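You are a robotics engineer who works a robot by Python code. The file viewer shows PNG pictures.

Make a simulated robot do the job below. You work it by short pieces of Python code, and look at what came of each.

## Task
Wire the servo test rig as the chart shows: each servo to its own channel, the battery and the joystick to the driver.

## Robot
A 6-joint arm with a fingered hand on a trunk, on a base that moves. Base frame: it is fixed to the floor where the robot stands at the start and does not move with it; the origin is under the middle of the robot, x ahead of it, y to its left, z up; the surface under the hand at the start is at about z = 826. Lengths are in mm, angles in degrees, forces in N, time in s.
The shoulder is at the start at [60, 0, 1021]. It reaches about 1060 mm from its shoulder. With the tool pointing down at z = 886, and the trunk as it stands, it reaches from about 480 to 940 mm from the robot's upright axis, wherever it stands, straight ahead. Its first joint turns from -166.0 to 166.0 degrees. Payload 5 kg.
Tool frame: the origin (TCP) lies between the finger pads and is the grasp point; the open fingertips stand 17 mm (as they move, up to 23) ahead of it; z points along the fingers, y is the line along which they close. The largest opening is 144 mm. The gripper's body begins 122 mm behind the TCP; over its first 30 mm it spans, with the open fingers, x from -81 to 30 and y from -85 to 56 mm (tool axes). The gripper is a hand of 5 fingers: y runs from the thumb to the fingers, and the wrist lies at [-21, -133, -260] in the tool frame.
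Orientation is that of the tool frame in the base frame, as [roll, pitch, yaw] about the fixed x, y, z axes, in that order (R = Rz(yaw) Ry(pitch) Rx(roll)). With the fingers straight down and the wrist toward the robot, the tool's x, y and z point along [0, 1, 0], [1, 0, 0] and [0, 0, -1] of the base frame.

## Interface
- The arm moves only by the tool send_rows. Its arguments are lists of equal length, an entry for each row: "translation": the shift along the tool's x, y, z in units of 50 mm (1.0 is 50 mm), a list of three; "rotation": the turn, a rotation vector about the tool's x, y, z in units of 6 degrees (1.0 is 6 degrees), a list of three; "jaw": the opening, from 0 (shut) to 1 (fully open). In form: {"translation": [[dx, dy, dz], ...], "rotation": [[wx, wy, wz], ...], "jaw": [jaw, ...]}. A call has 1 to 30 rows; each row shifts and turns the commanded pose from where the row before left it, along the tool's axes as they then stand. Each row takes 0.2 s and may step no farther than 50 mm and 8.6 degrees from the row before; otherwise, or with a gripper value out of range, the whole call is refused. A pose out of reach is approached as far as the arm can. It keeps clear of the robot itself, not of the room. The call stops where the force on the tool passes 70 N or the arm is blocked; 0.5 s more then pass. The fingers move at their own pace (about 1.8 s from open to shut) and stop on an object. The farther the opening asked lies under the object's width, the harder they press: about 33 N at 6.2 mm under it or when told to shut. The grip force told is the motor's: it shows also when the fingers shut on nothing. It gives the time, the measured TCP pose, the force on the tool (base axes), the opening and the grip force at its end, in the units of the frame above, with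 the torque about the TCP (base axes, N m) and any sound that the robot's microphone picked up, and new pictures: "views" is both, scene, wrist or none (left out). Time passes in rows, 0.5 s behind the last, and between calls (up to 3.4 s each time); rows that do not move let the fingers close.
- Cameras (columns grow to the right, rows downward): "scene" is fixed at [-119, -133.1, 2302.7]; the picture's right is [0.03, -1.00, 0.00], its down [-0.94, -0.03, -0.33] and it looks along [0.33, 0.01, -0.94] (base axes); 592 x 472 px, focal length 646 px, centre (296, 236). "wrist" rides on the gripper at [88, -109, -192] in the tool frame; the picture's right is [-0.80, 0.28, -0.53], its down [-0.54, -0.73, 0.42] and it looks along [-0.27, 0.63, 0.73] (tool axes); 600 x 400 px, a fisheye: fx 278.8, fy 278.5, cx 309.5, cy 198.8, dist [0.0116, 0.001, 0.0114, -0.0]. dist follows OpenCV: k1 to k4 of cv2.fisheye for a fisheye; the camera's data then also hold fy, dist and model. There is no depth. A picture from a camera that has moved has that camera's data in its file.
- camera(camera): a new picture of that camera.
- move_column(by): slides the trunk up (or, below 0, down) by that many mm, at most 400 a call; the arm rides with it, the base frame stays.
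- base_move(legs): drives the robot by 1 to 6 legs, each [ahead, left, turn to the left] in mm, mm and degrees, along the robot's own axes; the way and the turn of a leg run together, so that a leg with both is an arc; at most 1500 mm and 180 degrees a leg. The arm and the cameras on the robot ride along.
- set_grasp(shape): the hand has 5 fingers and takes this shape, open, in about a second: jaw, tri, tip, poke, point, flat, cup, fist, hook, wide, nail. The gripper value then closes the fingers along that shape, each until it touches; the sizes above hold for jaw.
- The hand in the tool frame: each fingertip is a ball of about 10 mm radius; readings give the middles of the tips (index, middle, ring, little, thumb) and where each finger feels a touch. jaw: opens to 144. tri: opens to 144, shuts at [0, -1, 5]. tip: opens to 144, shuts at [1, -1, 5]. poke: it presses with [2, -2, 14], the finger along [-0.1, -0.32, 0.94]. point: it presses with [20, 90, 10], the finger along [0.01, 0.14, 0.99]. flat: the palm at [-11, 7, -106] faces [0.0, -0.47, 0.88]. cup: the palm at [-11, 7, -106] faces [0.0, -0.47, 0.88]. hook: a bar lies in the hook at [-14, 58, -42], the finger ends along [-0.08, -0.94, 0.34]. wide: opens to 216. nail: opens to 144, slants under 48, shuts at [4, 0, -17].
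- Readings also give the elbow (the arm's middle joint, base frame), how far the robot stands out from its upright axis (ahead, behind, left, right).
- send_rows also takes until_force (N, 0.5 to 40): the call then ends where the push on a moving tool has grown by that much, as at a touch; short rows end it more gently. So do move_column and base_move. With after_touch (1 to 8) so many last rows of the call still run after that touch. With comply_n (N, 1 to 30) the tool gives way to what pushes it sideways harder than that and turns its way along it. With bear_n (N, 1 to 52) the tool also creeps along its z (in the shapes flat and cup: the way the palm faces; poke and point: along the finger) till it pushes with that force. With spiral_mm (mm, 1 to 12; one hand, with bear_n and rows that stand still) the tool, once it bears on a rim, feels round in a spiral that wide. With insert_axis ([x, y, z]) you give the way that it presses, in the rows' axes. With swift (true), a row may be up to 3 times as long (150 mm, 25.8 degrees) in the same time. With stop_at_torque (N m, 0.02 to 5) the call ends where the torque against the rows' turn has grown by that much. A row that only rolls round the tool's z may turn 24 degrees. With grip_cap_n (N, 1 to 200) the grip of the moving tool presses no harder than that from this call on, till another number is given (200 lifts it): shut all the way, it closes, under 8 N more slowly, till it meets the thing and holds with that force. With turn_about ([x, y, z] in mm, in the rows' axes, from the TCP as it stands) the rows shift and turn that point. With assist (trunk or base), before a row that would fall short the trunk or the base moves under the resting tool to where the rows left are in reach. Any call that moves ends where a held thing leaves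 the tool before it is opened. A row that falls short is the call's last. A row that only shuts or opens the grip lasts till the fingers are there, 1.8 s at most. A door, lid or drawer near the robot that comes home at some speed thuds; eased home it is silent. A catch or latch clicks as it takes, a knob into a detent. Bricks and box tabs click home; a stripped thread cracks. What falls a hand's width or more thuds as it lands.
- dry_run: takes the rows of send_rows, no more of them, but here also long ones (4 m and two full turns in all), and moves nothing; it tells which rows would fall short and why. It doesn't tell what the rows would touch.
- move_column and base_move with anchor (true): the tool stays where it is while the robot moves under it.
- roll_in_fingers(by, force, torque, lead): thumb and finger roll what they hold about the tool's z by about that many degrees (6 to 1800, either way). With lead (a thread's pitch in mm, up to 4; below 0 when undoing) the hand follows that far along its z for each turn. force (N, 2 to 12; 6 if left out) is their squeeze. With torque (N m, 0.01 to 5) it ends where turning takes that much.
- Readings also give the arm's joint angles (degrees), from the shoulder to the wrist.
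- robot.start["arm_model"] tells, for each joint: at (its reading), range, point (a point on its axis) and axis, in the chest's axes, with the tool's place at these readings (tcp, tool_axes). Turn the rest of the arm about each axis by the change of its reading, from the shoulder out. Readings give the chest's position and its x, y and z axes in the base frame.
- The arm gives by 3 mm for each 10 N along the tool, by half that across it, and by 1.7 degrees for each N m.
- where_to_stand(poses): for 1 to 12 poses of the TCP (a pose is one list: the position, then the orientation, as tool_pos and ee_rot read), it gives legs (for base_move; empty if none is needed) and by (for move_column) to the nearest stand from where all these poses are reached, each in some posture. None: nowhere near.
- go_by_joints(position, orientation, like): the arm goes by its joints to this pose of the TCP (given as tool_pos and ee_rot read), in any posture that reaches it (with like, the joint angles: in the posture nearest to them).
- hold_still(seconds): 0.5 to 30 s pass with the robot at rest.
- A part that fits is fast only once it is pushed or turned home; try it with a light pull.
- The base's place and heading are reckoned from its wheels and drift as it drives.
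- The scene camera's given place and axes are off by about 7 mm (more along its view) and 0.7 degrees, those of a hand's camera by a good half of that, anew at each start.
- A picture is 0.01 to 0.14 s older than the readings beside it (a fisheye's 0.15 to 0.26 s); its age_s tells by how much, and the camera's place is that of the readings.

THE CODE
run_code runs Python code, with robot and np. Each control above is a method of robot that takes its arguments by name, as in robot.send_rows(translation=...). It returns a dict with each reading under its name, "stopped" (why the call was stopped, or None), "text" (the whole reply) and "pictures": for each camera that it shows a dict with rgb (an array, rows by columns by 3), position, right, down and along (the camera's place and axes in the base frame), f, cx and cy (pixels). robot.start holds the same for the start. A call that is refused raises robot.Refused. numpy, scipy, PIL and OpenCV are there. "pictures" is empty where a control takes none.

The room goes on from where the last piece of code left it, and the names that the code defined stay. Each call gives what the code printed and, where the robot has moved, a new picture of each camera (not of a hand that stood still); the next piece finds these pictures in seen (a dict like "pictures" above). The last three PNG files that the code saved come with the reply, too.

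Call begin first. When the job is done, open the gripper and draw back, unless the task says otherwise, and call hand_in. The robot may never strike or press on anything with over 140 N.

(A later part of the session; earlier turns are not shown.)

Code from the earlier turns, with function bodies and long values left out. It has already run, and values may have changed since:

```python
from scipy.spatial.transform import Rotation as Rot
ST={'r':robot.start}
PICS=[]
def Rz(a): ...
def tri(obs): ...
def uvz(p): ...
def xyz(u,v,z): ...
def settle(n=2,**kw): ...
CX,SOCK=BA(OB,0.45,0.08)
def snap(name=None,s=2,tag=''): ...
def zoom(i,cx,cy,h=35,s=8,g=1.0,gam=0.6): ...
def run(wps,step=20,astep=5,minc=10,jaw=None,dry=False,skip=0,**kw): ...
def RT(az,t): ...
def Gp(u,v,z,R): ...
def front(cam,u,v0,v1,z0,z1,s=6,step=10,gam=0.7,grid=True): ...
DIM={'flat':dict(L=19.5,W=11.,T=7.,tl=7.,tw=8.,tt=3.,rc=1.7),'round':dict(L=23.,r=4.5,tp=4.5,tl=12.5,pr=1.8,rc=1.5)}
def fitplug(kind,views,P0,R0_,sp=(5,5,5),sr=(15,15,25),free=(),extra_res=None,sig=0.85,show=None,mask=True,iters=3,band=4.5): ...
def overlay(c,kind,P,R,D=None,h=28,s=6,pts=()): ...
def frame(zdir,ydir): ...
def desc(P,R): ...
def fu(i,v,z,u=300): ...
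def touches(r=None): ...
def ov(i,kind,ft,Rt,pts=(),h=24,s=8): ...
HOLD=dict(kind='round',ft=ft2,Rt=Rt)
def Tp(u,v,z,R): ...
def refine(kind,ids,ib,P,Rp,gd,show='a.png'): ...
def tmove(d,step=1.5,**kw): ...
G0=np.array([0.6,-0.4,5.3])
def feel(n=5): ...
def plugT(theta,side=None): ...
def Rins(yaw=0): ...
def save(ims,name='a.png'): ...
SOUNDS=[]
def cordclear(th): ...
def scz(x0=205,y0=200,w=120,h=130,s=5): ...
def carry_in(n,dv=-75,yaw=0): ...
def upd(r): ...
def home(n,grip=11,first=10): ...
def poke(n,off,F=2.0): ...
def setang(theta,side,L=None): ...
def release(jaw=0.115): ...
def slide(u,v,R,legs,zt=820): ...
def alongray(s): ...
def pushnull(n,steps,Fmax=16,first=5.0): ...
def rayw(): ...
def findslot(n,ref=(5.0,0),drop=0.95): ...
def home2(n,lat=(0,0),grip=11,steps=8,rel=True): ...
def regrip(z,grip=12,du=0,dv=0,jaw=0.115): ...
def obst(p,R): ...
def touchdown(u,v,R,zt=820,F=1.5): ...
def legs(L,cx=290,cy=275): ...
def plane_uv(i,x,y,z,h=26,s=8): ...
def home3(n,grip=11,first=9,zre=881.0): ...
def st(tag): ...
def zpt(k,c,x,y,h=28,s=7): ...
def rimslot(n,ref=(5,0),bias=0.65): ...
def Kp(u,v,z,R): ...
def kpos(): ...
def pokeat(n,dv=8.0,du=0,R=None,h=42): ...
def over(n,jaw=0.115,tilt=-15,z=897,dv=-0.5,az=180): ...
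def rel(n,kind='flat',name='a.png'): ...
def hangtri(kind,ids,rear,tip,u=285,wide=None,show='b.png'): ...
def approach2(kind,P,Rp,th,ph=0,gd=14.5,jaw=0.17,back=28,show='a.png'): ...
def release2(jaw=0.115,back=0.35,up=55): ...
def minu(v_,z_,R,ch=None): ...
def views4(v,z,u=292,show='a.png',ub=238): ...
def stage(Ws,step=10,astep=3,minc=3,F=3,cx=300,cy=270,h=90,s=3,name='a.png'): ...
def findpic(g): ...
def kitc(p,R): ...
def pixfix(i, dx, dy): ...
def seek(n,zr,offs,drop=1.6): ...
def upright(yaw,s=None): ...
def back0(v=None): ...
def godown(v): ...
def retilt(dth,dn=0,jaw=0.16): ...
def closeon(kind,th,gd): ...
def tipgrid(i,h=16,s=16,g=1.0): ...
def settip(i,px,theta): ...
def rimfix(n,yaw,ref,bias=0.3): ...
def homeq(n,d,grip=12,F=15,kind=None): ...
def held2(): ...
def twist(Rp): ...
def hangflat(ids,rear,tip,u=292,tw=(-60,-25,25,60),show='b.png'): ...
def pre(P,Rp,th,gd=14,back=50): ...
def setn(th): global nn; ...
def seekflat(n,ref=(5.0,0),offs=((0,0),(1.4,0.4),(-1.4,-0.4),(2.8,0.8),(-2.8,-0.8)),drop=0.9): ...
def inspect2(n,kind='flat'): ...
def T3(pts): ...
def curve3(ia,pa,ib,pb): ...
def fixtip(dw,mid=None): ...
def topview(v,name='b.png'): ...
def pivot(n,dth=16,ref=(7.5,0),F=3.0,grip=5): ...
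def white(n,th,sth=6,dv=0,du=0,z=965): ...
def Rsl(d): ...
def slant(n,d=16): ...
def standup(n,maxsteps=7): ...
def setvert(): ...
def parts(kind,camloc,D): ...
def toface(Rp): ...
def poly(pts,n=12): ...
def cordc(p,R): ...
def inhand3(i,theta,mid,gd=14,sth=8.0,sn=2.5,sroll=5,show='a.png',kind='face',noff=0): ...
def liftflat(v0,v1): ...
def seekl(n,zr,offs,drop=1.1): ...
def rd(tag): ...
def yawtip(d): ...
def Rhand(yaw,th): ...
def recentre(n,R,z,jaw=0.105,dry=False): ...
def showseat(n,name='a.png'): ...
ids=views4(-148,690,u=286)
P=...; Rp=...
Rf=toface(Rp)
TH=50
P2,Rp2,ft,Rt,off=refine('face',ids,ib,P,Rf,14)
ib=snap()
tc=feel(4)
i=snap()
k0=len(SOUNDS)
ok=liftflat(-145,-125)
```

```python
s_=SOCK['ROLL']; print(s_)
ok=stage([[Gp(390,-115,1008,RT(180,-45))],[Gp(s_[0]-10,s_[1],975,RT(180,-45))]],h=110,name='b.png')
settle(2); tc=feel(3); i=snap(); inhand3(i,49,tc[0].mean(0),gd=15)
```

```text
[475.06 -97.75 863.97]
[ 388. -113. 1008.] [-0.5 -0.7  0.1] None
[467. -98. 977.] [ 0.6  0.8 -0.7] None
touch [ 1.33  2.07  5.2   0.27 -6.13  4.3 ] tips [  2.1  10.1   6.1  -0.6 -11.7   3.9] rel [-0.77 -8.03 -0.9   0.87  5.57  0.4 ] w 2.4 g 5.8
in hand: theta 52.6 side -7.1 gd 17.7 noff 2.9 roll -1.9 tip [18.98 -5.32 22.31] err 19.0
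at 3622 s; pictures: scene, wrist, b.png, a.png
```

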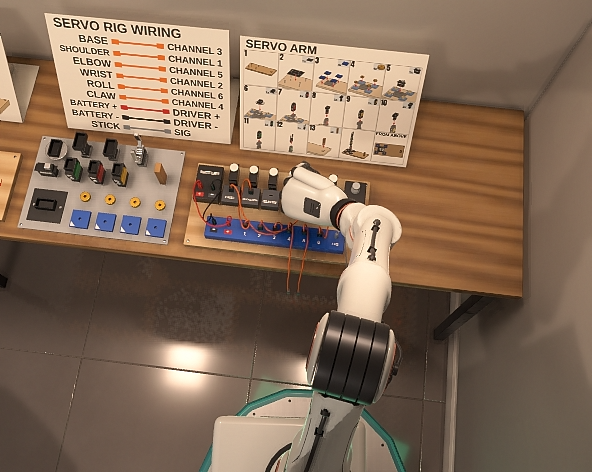

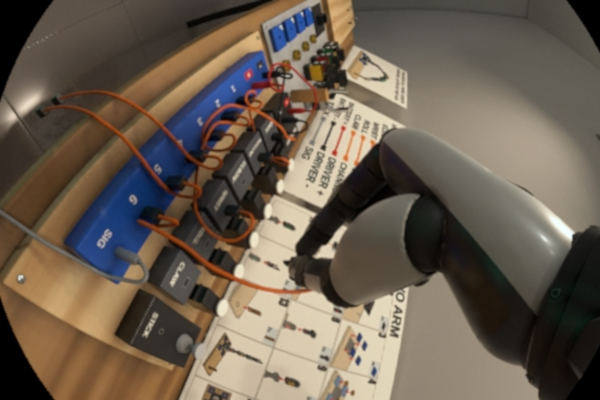

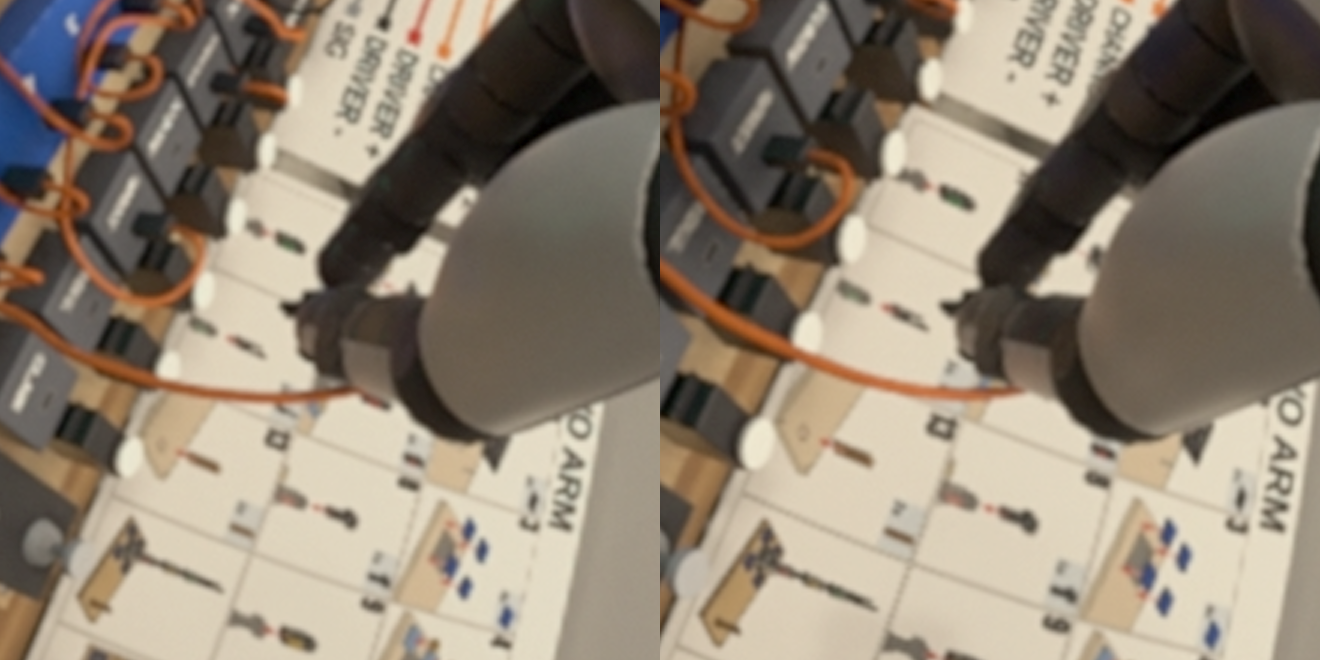

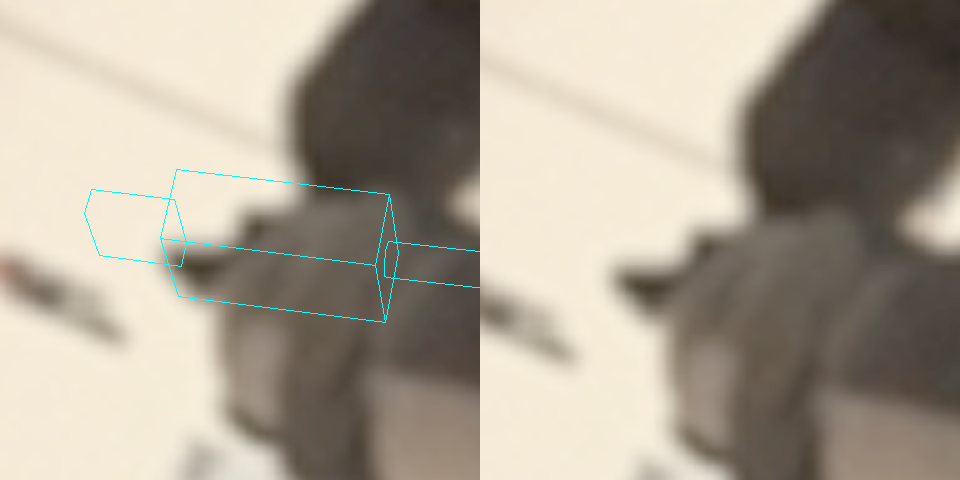

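```python
ims=[]; fits=[]
for th in (5,15,25,35):
    inhand3(i,th,tc[0].mean(0),gd=15,sth=10,show=None); fits.append(dict(HOLD)); ims.append(ov(i,'face',HOLD['ft'],HOLD['Rt'],h=22,s=10))
save(ims)
```

```text
in hand: theta 18.9 side -7.1 gd 13.3 noff 0.1 roll -3.9 tip [ 7.46 -4.59 24.4 ] err 20.0
in hand: theta 19.2 side -7.3 gd 13.2 noff 0.1 roll -4.1 tip [ 7.53 -4.65 24.29] err 19.7
in hand: theta 30.3 side -7.9 gd 12.9 noff 2.8 roll -4.2 tip [ 8.55 -4.95 23.72] err 14.9
in hand: theta 7.6 side -5.0 gd 18.0 noff -5.8 roll -0.2 tip [ 9.92 -4.49 29.27] err 19.4
at 3622 s; pictures: a.png
```

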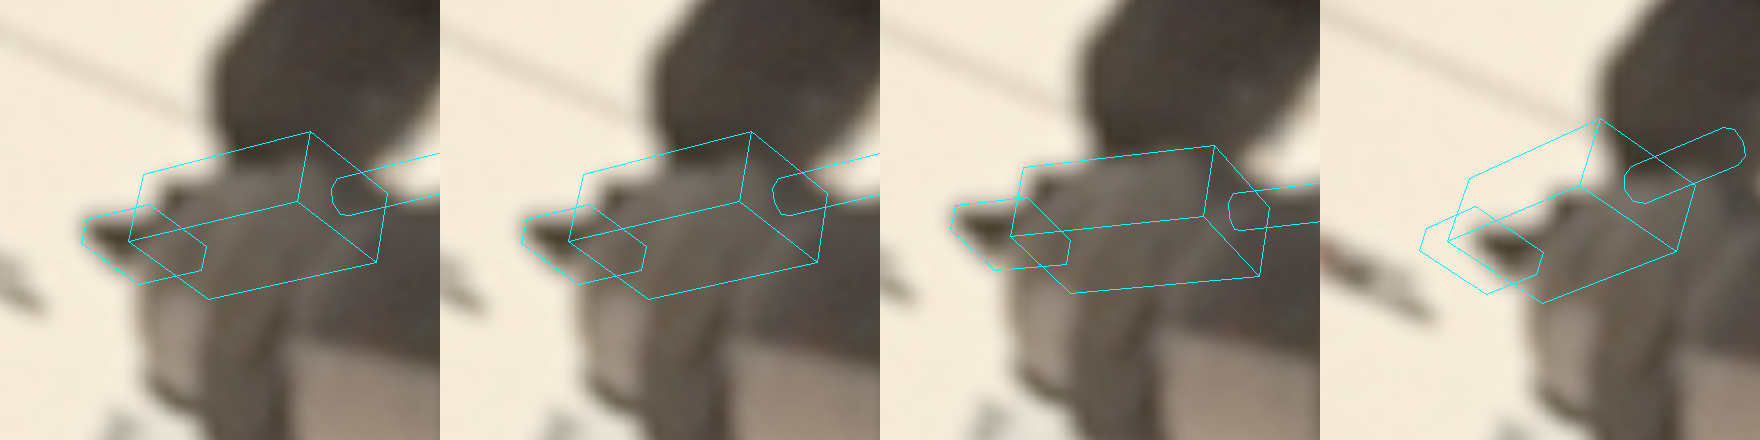

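```python
mid=tc[0].mean(0); print(mid)
print(DIM['face'],DIM['flat'])
ims=[]
for th in (6,10,14,18):
    Rt=plugT(th); ims.append(ov(i,'face',mid+Rt[:,2]*14.5,Rt,h=20,s=11))
save(ims)
```

```text
[ 0.8  -2.03  4.75]
{'L': 19.0, 'W': 7.0, 'T': 11.3, 'tl': 7.6, 'tw': 2.5, 'tt': 8.2, 'rc': 1.7} {'L': 19.0, 'W': 11.3, 'T': 6.0, 'tl': 7.6, 'tw': 8.2, 'tt': 2.5, 'rc': 1.7}
at 3622 s; pictures: a.png
```

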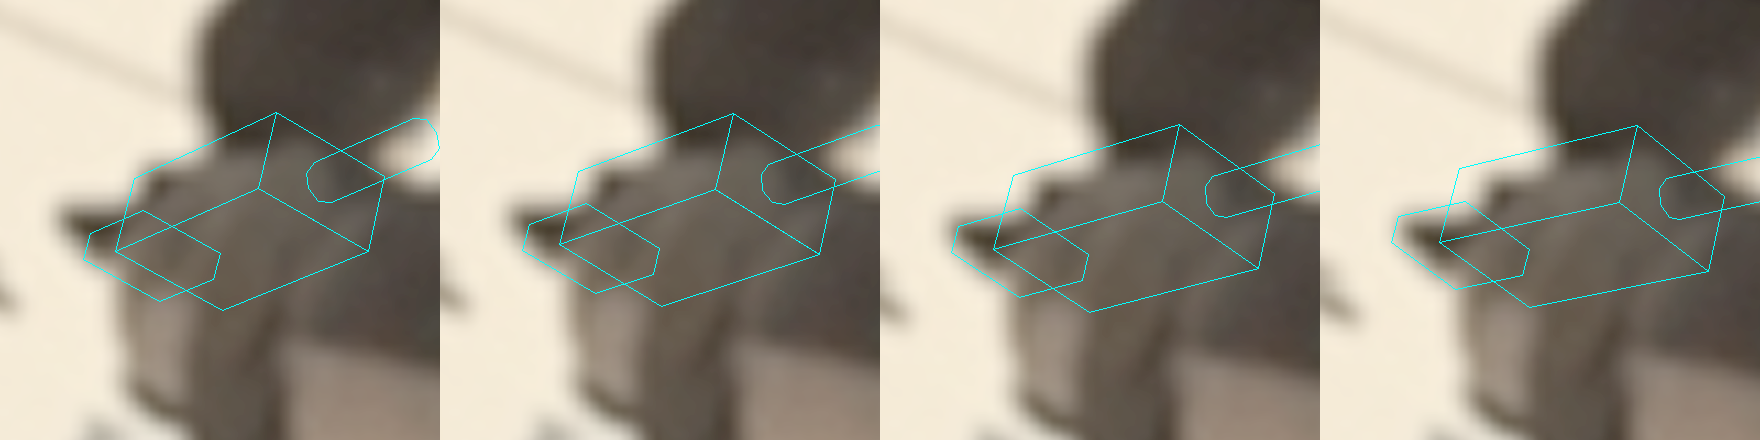

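```python
HOLD.update(fits[1]); n='ROLL'; s_=SOCK[n]
R=Rins(-90); print(Rot.from_matrix(R).as_euler('xyz',degrees=True), uvz(R[:,2]))
W1=[Gp(s_[0]-8,s_[1],975,Rz(-30)@RT(180,-55)),Gp(s_[0]-5,s_[1],975,Rz(-60)@RT(180,-60))]
W2=[Tp(s_[0],s_[1],s_[2]+80,R)]
run(W1+W2+[Tp(s_[0],s_[1],s_[2]+3,R)],dry=True)
```

```text
[172.27  19.05  78.54] [ 0.1  -0.34 -0.94]
30 E 0.0 dq 13.0 {'table': (56, 1, 29), 'rwall': (346, 18, 0), 'bwall': (293, 10, 24), 'chart': (130, 2, 29), 'rig': (1, 1, 29), 'kit': (185, 19, 29)}
[[ 13.  24. 119. -74. -49.   1.]
 [  3.  20. 130. -21. -38. -38.]
 [-11.  23. 129.  38. -45. -70.]
 [-20.  29. 119.  77. -54. -84.]
 [-16.  27. 115.  90. -44. -82.]
 [-12.  26. 111. 105. -34. -83.]] [-12.  35. 111.  89. -35. -66.]
at 3622 s; pictures: none, as the robot has not moved
```

```python
ok=stage([W1,W2,[Tp(s_[0],s_[1],s_[2]+35,R)]],h=100,s=3,cx=280,cy=260,minc=0); print(ok,SOUNDS[k0:])
```

```text
[469. -97. 974.] [-0.3 -0.   0.4] None
[477. -99. 966.] [ 0.4  0.4 -0.2] None
[478. -99. 917.] [ 0.7 -0.6  0.1] None
True []
at 3641 s; pictures: scene, wrist, a.png
```

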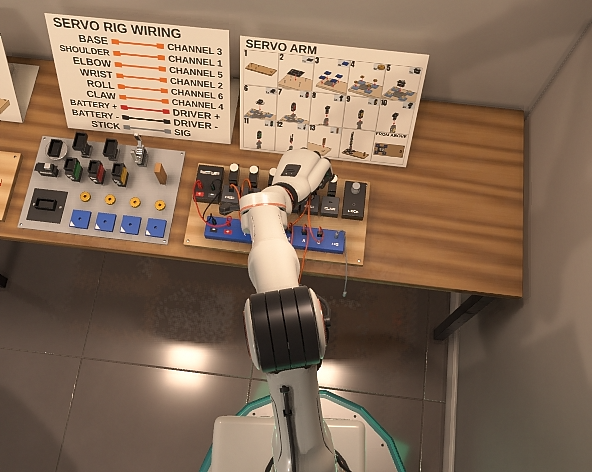

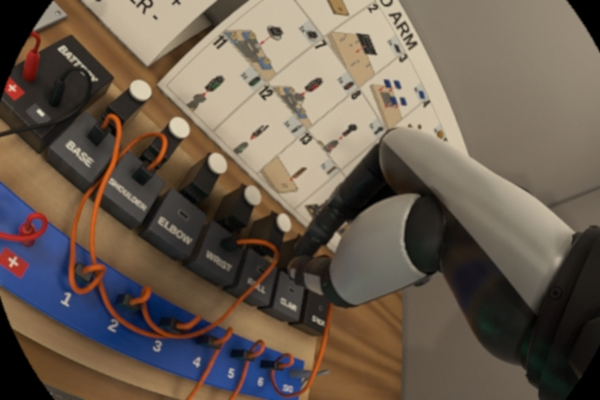

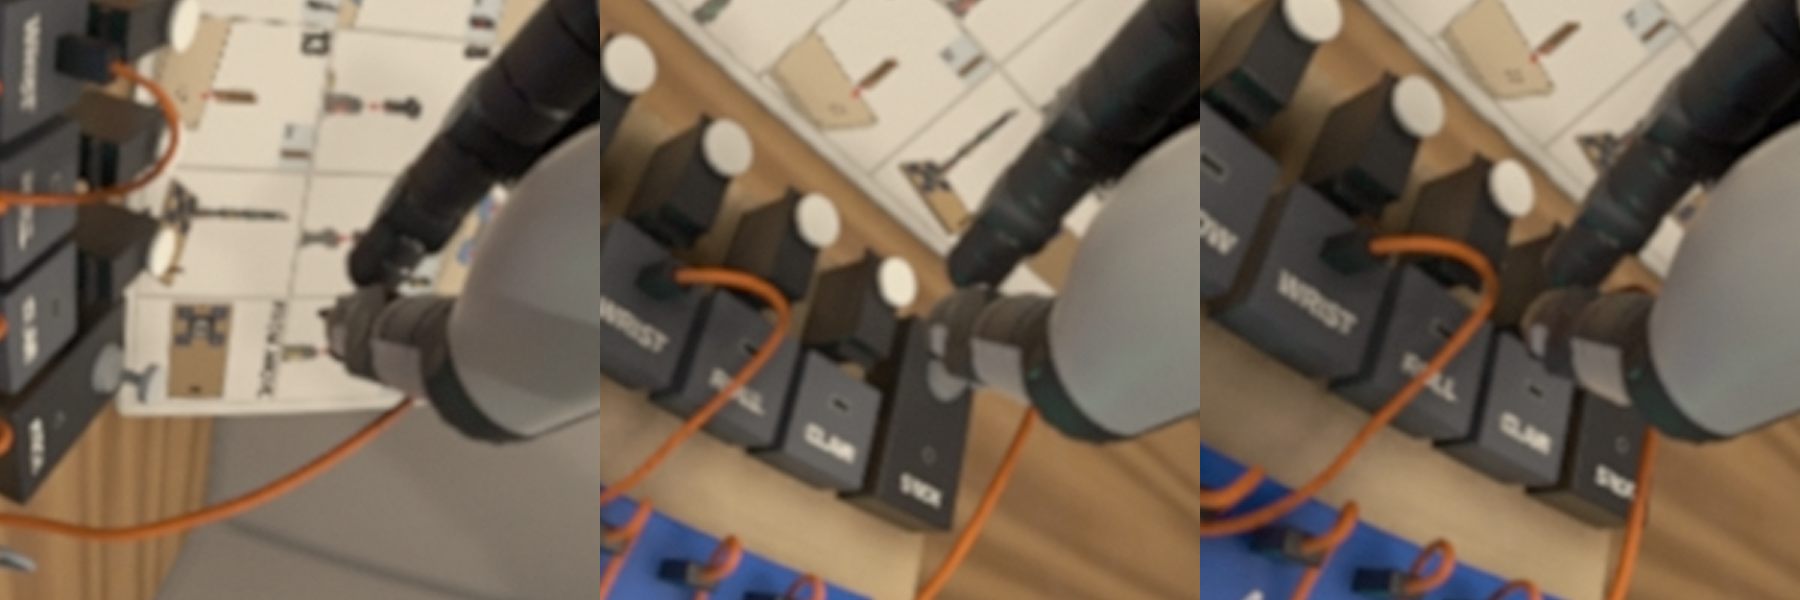

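```python
print(len(PICS)); tc=feel(3)
ii=list(range(len(PICS)-5,len(PICS)))
save([zoom(j,294,262,22,9,g=1.5) for j in ii],'a.png')
```

```text
1013
touch [ 0.    1.83  4.93 -1.13 -5.77  4.13] tips [  2.1  10.1   6.1  -0.6 -11.7   3.9] rel [-2.1  -8.27 -1.17 -0.53  5.93  0.23] w 3.0 g 3.6
at 3645 s; pictures: scene, wrist, a.png
```

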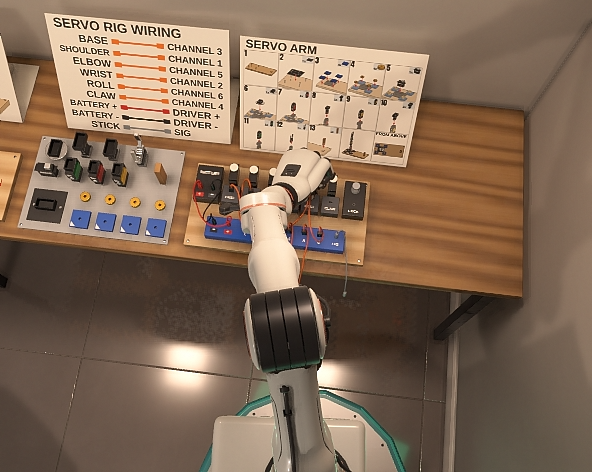

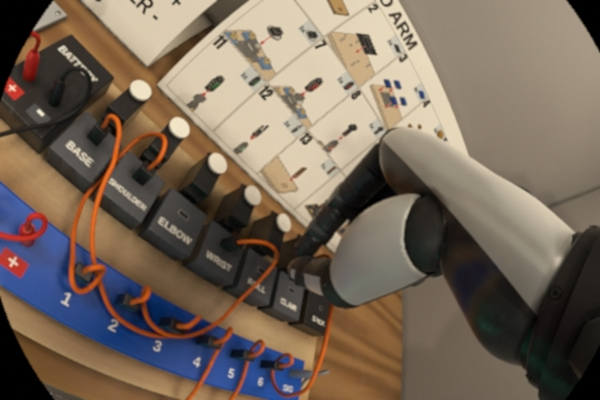

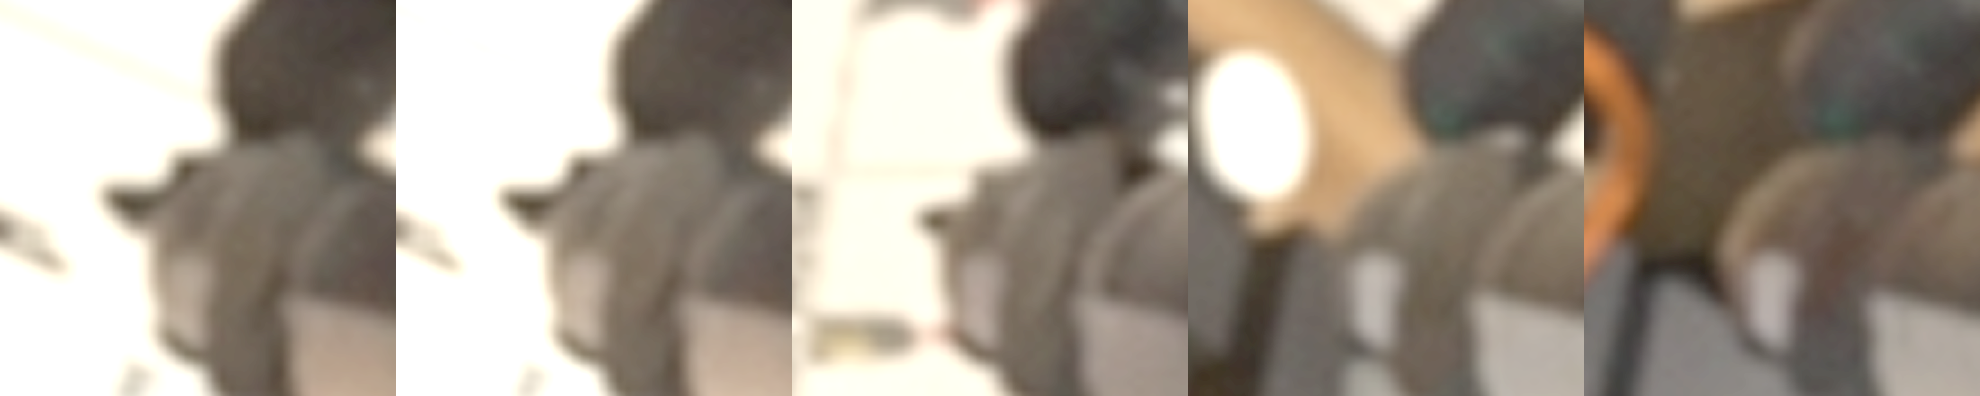

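```python
i=snap(); mid=tc[0].mean(0)
save([scz(255,130,110,120,8)],'b.png')
ims=[]
for th in (0,-20,-45,-70):
    Rt=plugT(th); ims.append(ov(i,'face',mid+Rt[:,2]*14.5,Rt,h=30,s=7))
save(ims); print(ST['r']['gripper_force'],ST['r']['width'],ST['r']['touch'],ST['r']['fingertips'])
```

```text
3.6 3.0 [[0.2, 2.0, 4.3], None, None, None, [-1.3, -5.7, 4.1]] [[2.1, 10.1, 6.1], [-12.2, -4.9, -76.0], [-35.0, -8.3, -88.0], [-51.1, -9.4, -94.7], [-0.6, -11.7, 3.9]]
at 3645 s; pictures: b.png, a.png
```

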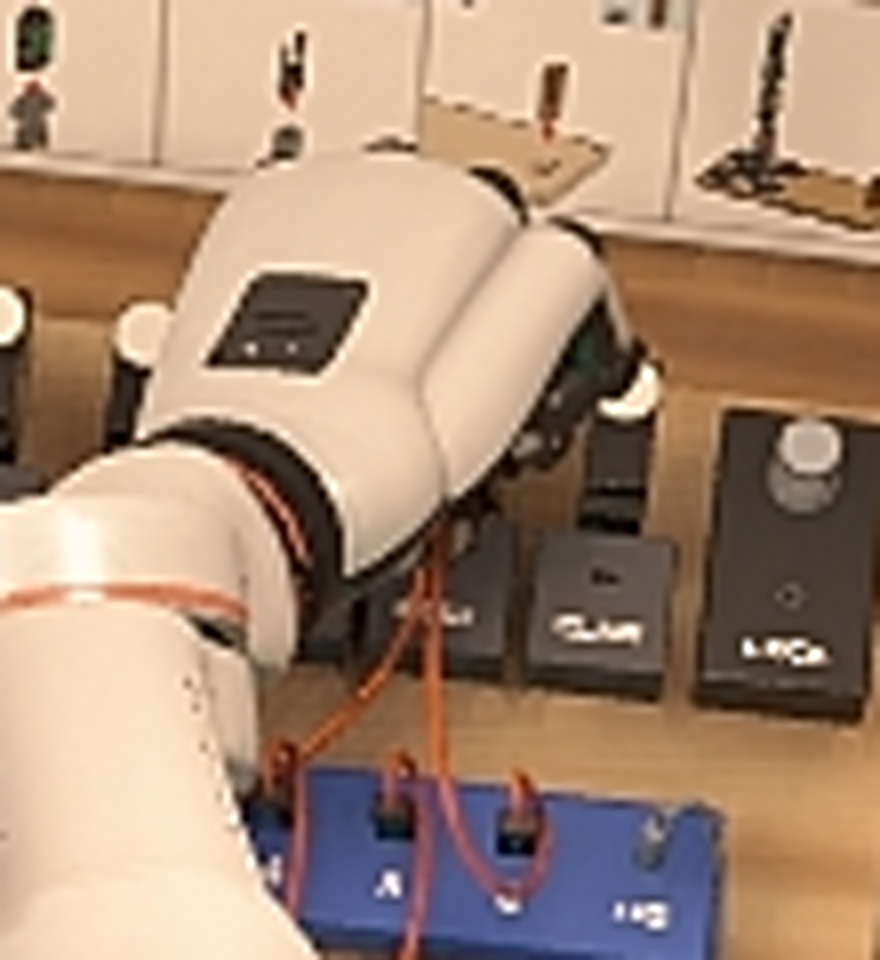

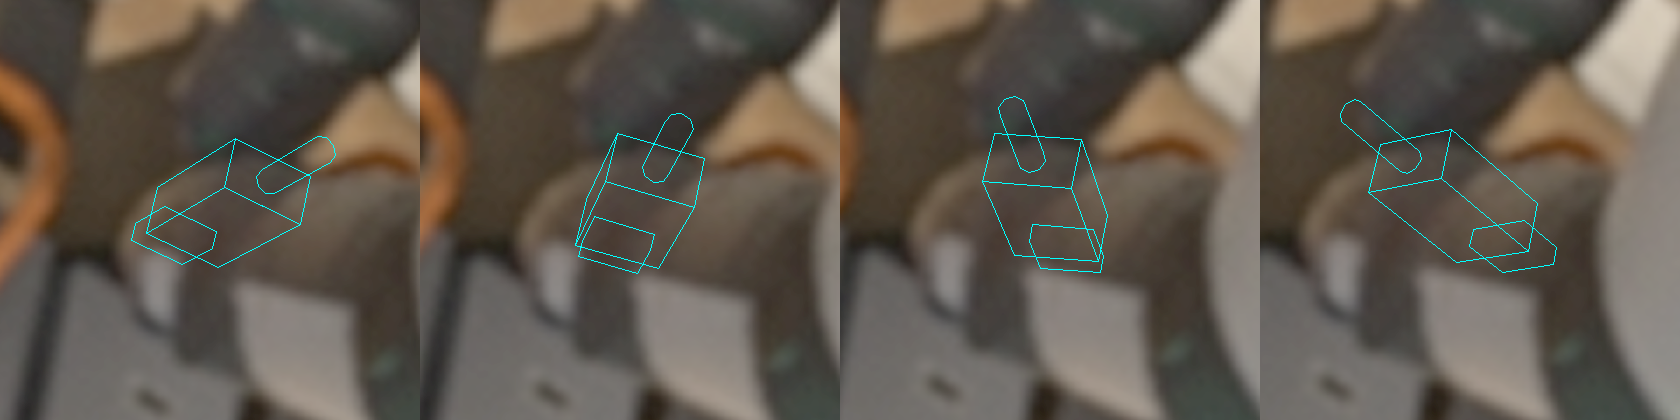

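```python
settle(4,jaw=0,grip_cap_n=6.5); tc=feel(3)
ok=stage([W2,W1[::-1],[Gp(440,-130,965,RT(180,-55))]],h=40,s=7,cx=300,cy=260,minc=0); tc=feel(3)
```

```text
touch [-0.2   1.87  5.23 -1.6  -6.    4.03] tips [  2.1  10.1   6.1  -0.6 -11.7   3.9] rel [-2.3  -8.23 -0.87 -1.    5.7   0.13] w 3.0 g 3.5
[475. -97. 964.] [-0.2 -0.8 -0.2] None
[ 467. -100.  975.] [0.7 0.3 0. ] None
[ 440. -129.  966.] [ 0.3  1.4 -0.6] None
touch [-0.93  2.7   5.97 -1.7  -4.87  6.17] tips [  1.9  10.1   7.1  -0.8 -11.4   4.9] rel [-2.83 -7.4  -1.13 -0.9   6.53  1.27] w 0.0 g 2.6
at 3661 s; pictures: scene, wrist, a.png
```

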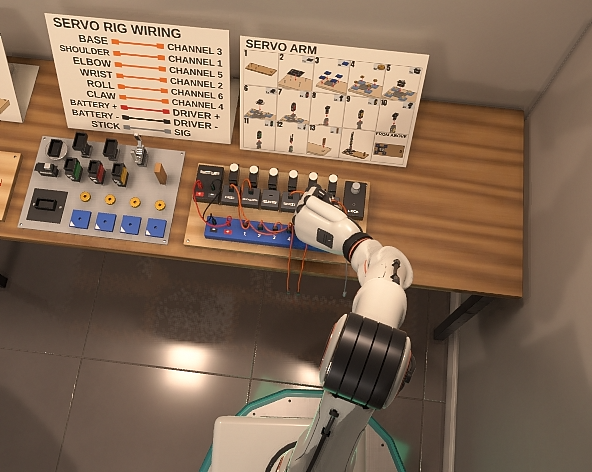

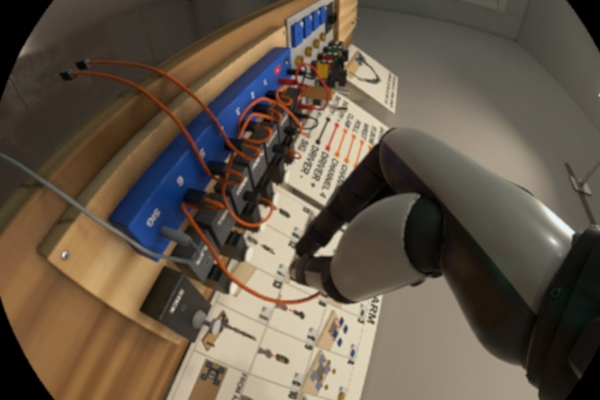

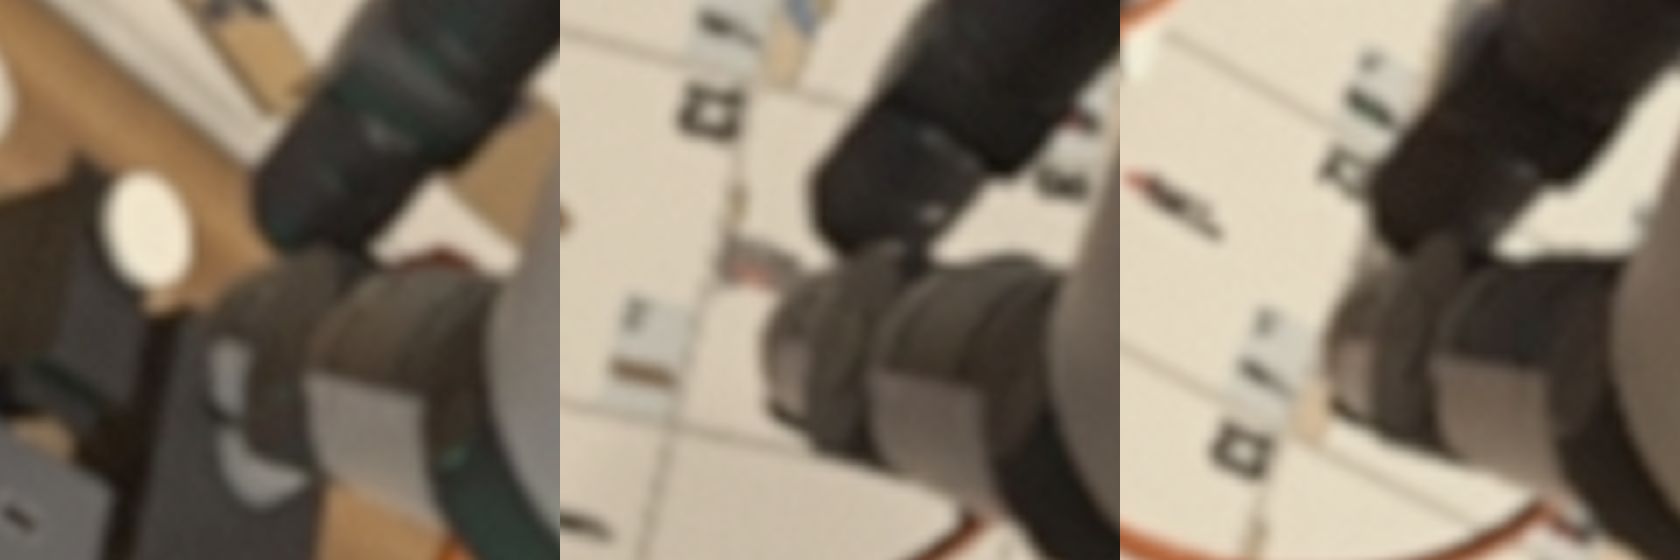

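```python
r=run([Gp(380,-135,965,RT(180,-44)),Gp(325,-140,950,RT(180,-35)),Gp(286,-145,905,RT(180,-29)),Gp(266,-145,860,RT(180,-27))],step=25,astep=5,minc=3)
print(touches(),ST['r']['width'],SOUNDS[k0:])
r=run([Gp(260,-145,815,RT(180,-31)),Gp(262,-146,765,RT(180,-42)),Gp(275,-148,715,RT(180,-42))],step=20,astep=5,minc=3); settle(1)
print(touches(),ST['r']['width'],SOUNDS[k0:]); i=snap(); save([zoom(i,300,260,60,6)])
```

```text
>> stopped in row 7: the held thing left the tool; the commanded pose is now the measured one
None 0.0 []
None 0.0 []
at 3668 s; pictures: scene, wrist, a.png
```

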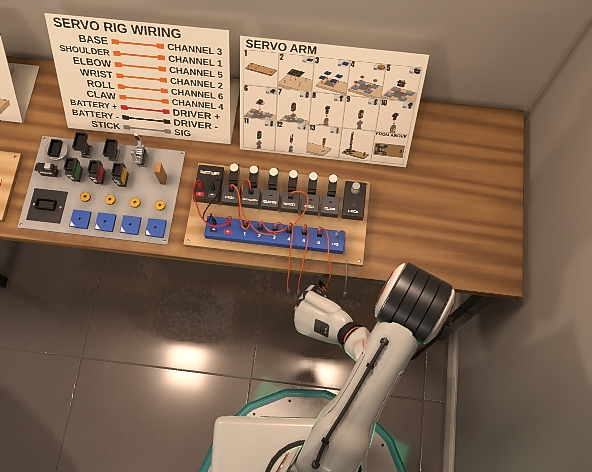

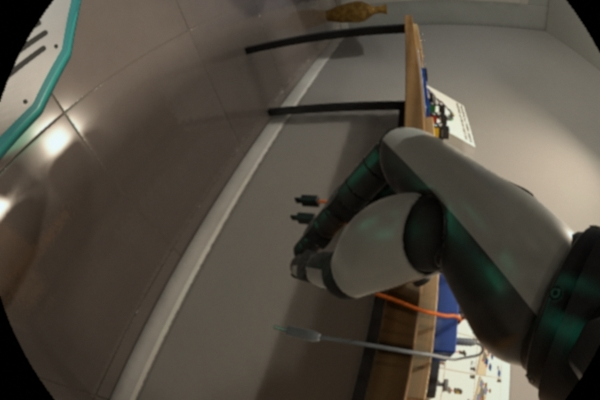

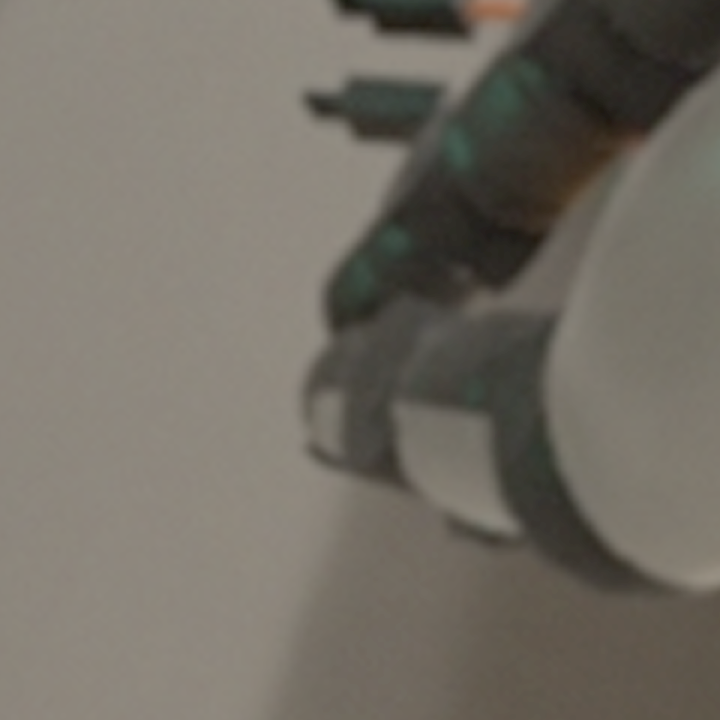

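```python
r=run([Gp(238,-146,720,RT(180,-42))],step=8,astep=3,minc=3,until_force=3); settle(3,jaw=0.17); i=snap(); print(touches(),SOUNDS[k0:]); save([zoom(i,320,260,100,4),scz(260,205,110,130,6)])
```

```text
None []
at 3675 s; pictures: scene, wrist, a.png
```

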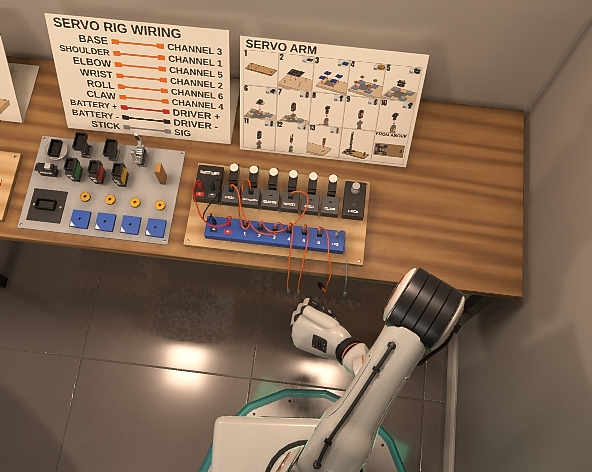

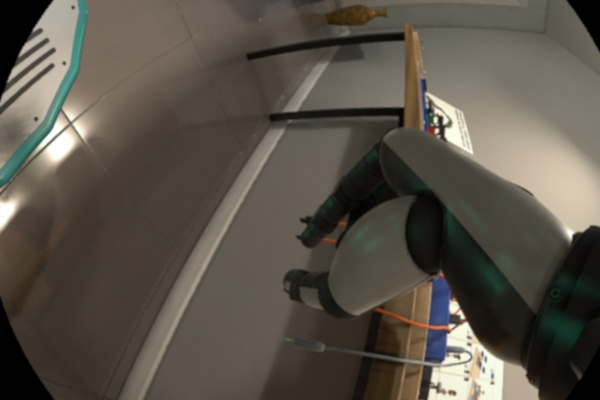

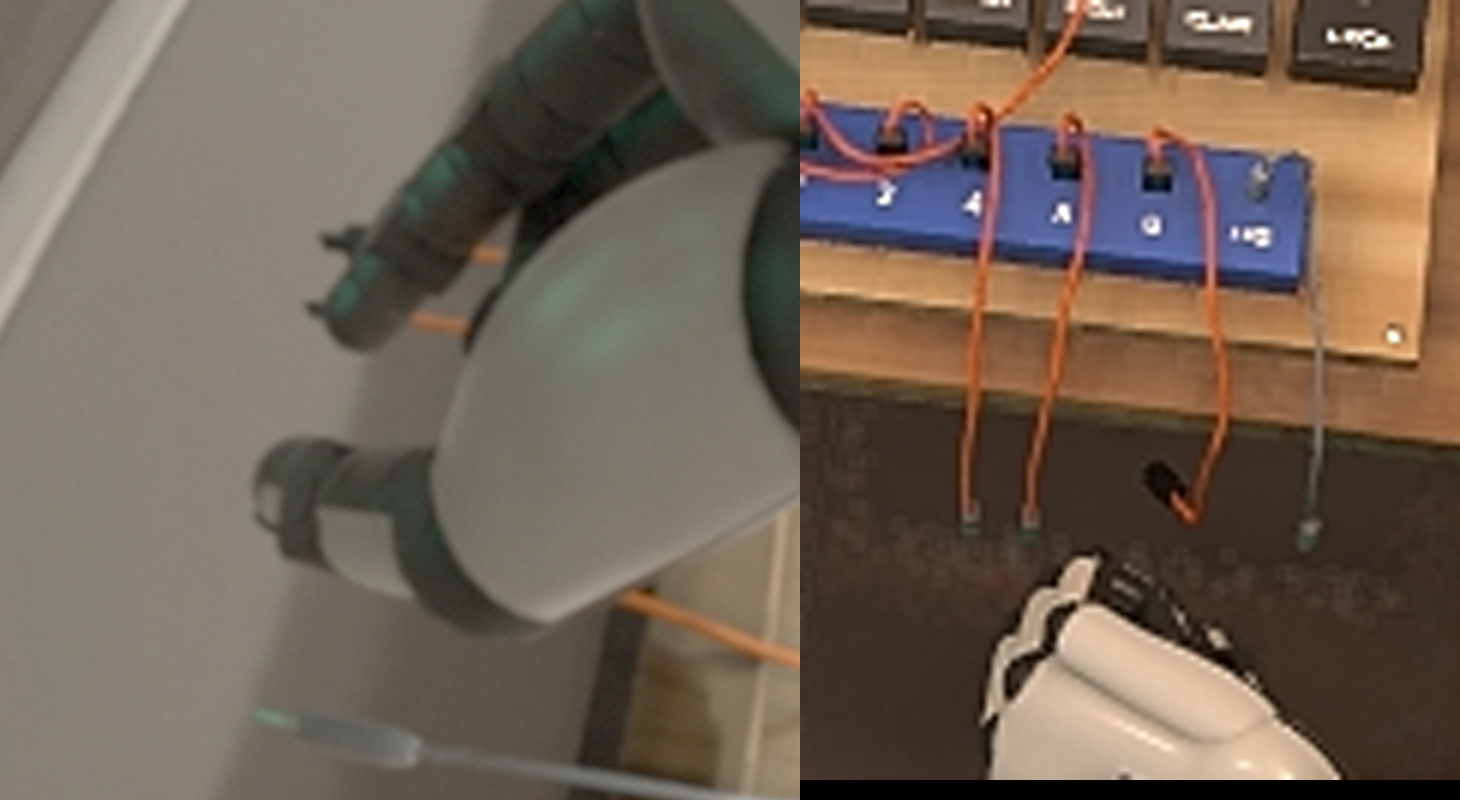

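```python
ids=views4(-148,725,u=286,ub=232)
save([front(i,286,-185,-105,680,780) for i in ids],'a.png'); save([zoom(i,290,250,70,4) for i in ids],'b.png')
```

```text
at 3681 s; pictures: scene, wrist, a.png, b.png
```

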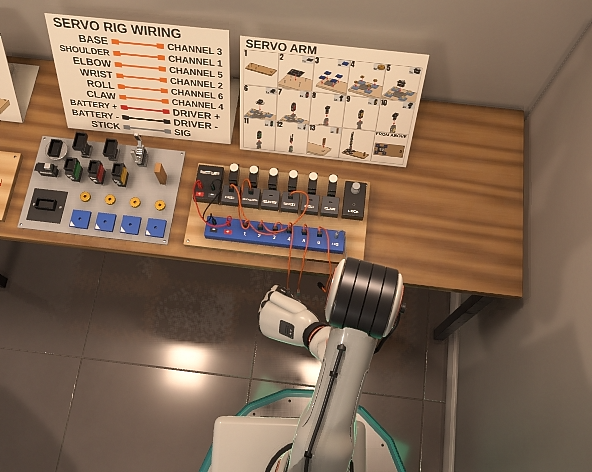

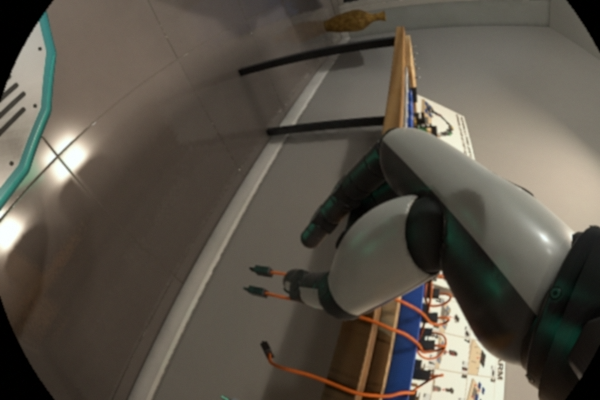

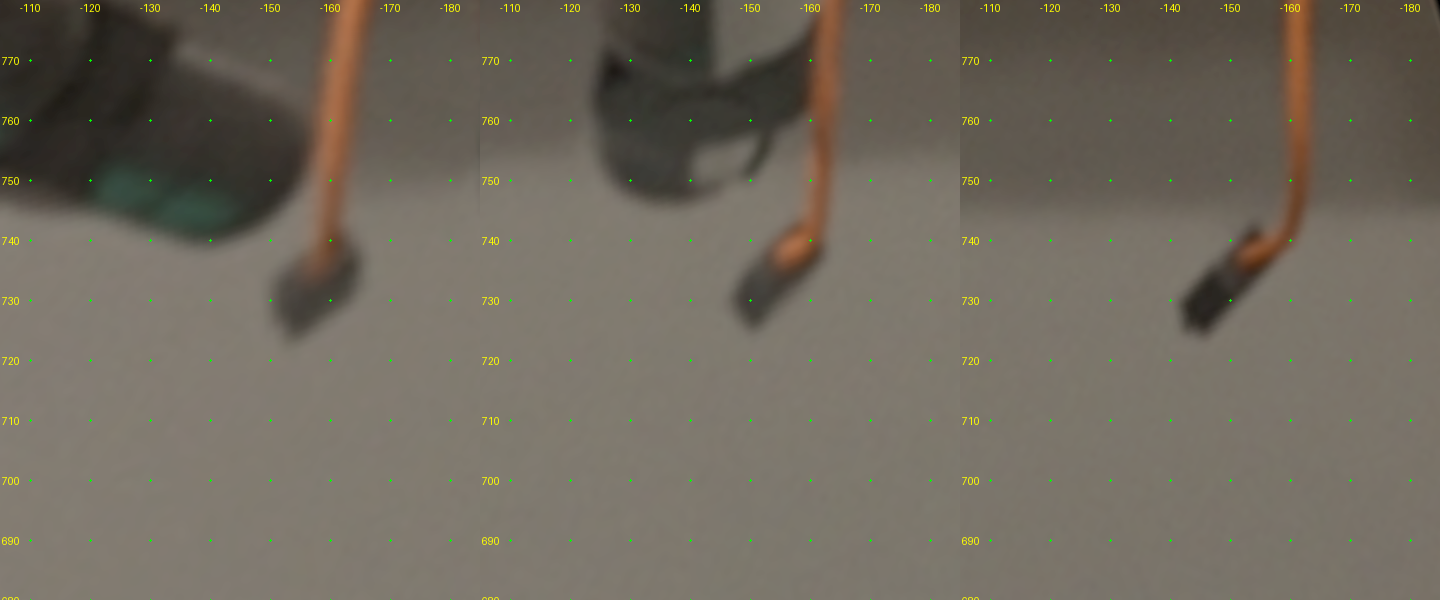

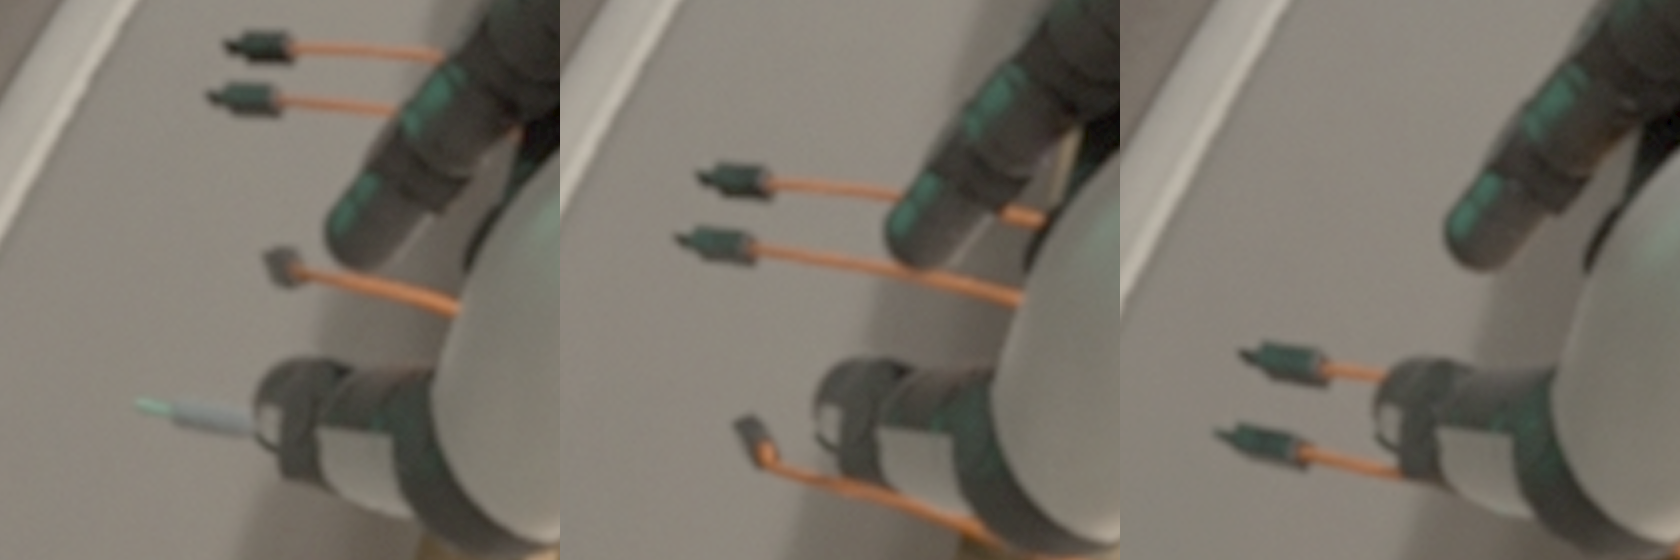

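```python
A_,e1=tri([fu(i,*p,286) for i,p in zip(ids,[(-157.5,734.5),(-155.5,737.3),(-152.8,737)])]); print('rear',uvz(A_),e1)
for i in ids: 
    d=A_-PICS[i]['position']; print(uvz(d/np.linalg.norm(d)),np.linalg.norm(d))
res=[]
for ax in ([0.7,0.5,-0.5],[0.75,0.55,-0.35],[0.6,0.6,-0.5]):
  ax=xyz(*ax); ax/=np.linalg.norm(ax)
  for w in ([0,0.7,0.7],[0,-0.7,0.7]):
    P,Rp,D,e=fitplug('flat',ids,A_+ax*19,frame(ax,xyz(*w)),sr=(15,15,25)); res.append((e,P,Rp)); print(desc(P,Rp),'err %.2f'%e)
e,P,Rp=min(res,key=lambda x:x[0]); save([overlay(PICS[i],'flat',P,Rp,h=18,s=12) for i in ids])
```

```text
rear [ 296.28 -151.48  730.5 ] [1.3, 0.7, 0.9]
[ 0.76  0.48 -0.43] 342.58884602174254
[ 0.82  0.31 -0.48] 317.0220521182137
[ 0.88  0.11 -0.47] 281.90020471816945
front [ 311.37 -138.32  713.6 ] axis [ 0.19  0.61 -0.77] wide [-0.5   0.74  0.45] err 8.25
front [ 309.39 -143.66  717.1 ] axis [ 0.58  0.43 -0.69] wide [ 0.77 -0.56  0.29] err 7.05
front [ 311.39 -138.32  713.6 ] axis [ 0.19  0.61 -0.77] wide [-0.5   0.74  0.46] err 8.28
front [ 309.37 -143.67  717.12] axis [ 0.58  0.43 -0.69] wide [ 0.77 -0.56  0.29] err 7.09
front [ 311.37 -138.32  713.6 ] axis [ 0.19  0.61 -0.77] wide [-0.5   0.74  0.45] err 8.24
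front [ 309.37 -143.67  717.12] axis [ 0.58  0.43 -0.69] wide [ 0.77 -0.56  0.29] err 7.05
at 3681 s; pictures: a.png
```

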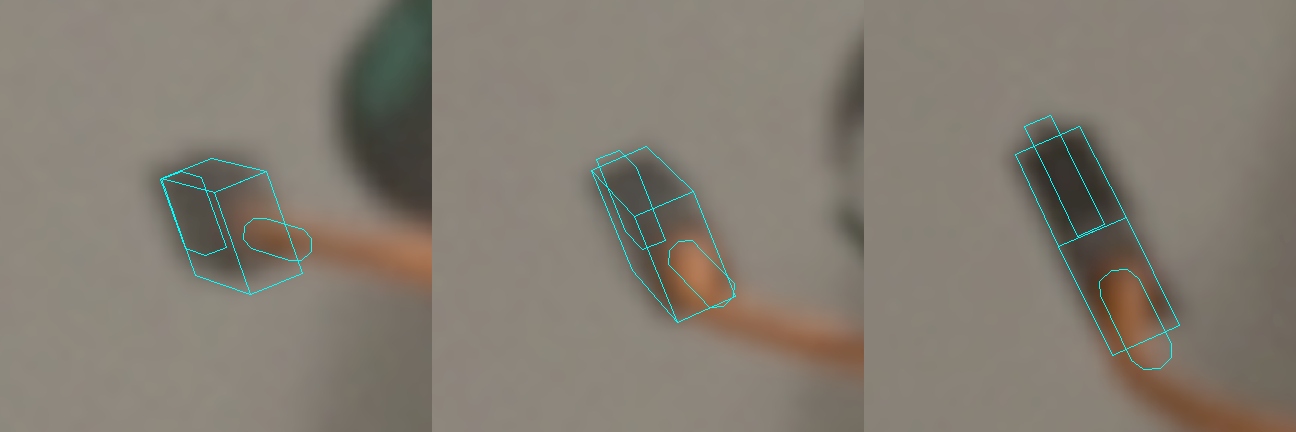

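```python
print(PICS[1000].keys())
L=[]
for j in range(935,1018):
    c=PICS[j]; p,R=c['pose']; L.append((j,np.round(uvz(p+R@G0)).astype(int).tolist()))
print(L)
```

```text
dict_keys(['position', 'right', 'down', 'along', 'f', 'cx', 'cy', 'fy', 'dist', 'model', 'age_s', 'rgb', 'pose_r', 'pose_c', 'pose', 'tag', 'q', 'tips', 'width'])
[(935, [473, 90, 899]), (936, [473, 90, 899]), (937, [473, 90, 899]), (938, [470, 90, 893]), (939, [469, 90, 890]), (940, [469, 90, 890]), (941, [468, 90, 888]), (942, [468, 90, 888]), (943, [470, 90, 887]), (944, [470, 90, 887]), (945, [470, 90, 887]), (946, [471, 91, 890]), (947, [473, 90, 889]), (948, [473, 91, 887]), (949, [473, 91, 887]), (950, [473, 91, 887]), (951, [473, 90, 890]), (952, [474, 91, 889]), (953, [474, 91, 889]), (954, [473, 91, 888]), (955, [473, 91, 888]), (956, [473, 91, 888]), (957, [473, 90, 890]), (958, [475, 93, 888]), (959, [475, 92, 889]), (960, [474, 93, 887]), (961, [474, 93, 887]), (962, [474, 93, 887]), (963, [474, 93, 890]), (964, [476, 90, 889]), (965, [476, 89, 887]), (966, [476, 89, 887]), (967, [477, 87, 892]), (968, [475, 91, 890]), (969, [476, 92, 888]), (970, [475, 92, 886]), (971, [475, 92, 886]), (972, [475, 92, 886]), (973, [475, 94, 887]), (974, [475, 91, 886]), (975, [474, 92, 885]), (976, [475, 92, 885]), (977, [474, 91, 885]), (978, [475, 91, 885]), (979, [475, 93, 884]), (980, [476, 92, 879]), (981, [475, 91, 882]), (982, [475, 91, 882]), (983, [475, 91, 882]), (984, [475, 92, 882]), (985, [474, 92, 882]), (986, [474, 94, 883]), (987, [474, 94, 883]), (988, [474, 94, 883]), (989, [470, 95, 884]), (990, [472, 96, 885]), (991, [473, 95, 885]), (992, [473, 96, 880]), (993, [472, 117, 926]), (994, [489, 21, 972]), (995, [491, 20, 975]), (996, [491, -91, 975]), (997, [248, -74, 725]), (998, [235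, -136, 751]), (999, [241, -203, 744]), (1000, [259, -149, 710]), (1001, [286, -151, 698]), (1002, [285, -149, 700]), (1003, [285, -149, 700]), (1004, [261, -146, 764]), (1005, [265, -145, 862]), (1006, [326, -137, 968]), (1007, [389, -114, 1008]), (1008, [467, -97, 977]), (1009, [467, -97, 977]), (1010, [470, -98, 974]), (1011, [478, -99, 965]), (1012, [477, -99, 917]), (1013, [477, -99, 917]), (1014, [475, -98, 964]), (1015, [468, -99, 975]), (1016, [441, -129, 967]), (1017, [275, -146, 715])]
at 3681 s; pictures: none, as the robot has not moved
```

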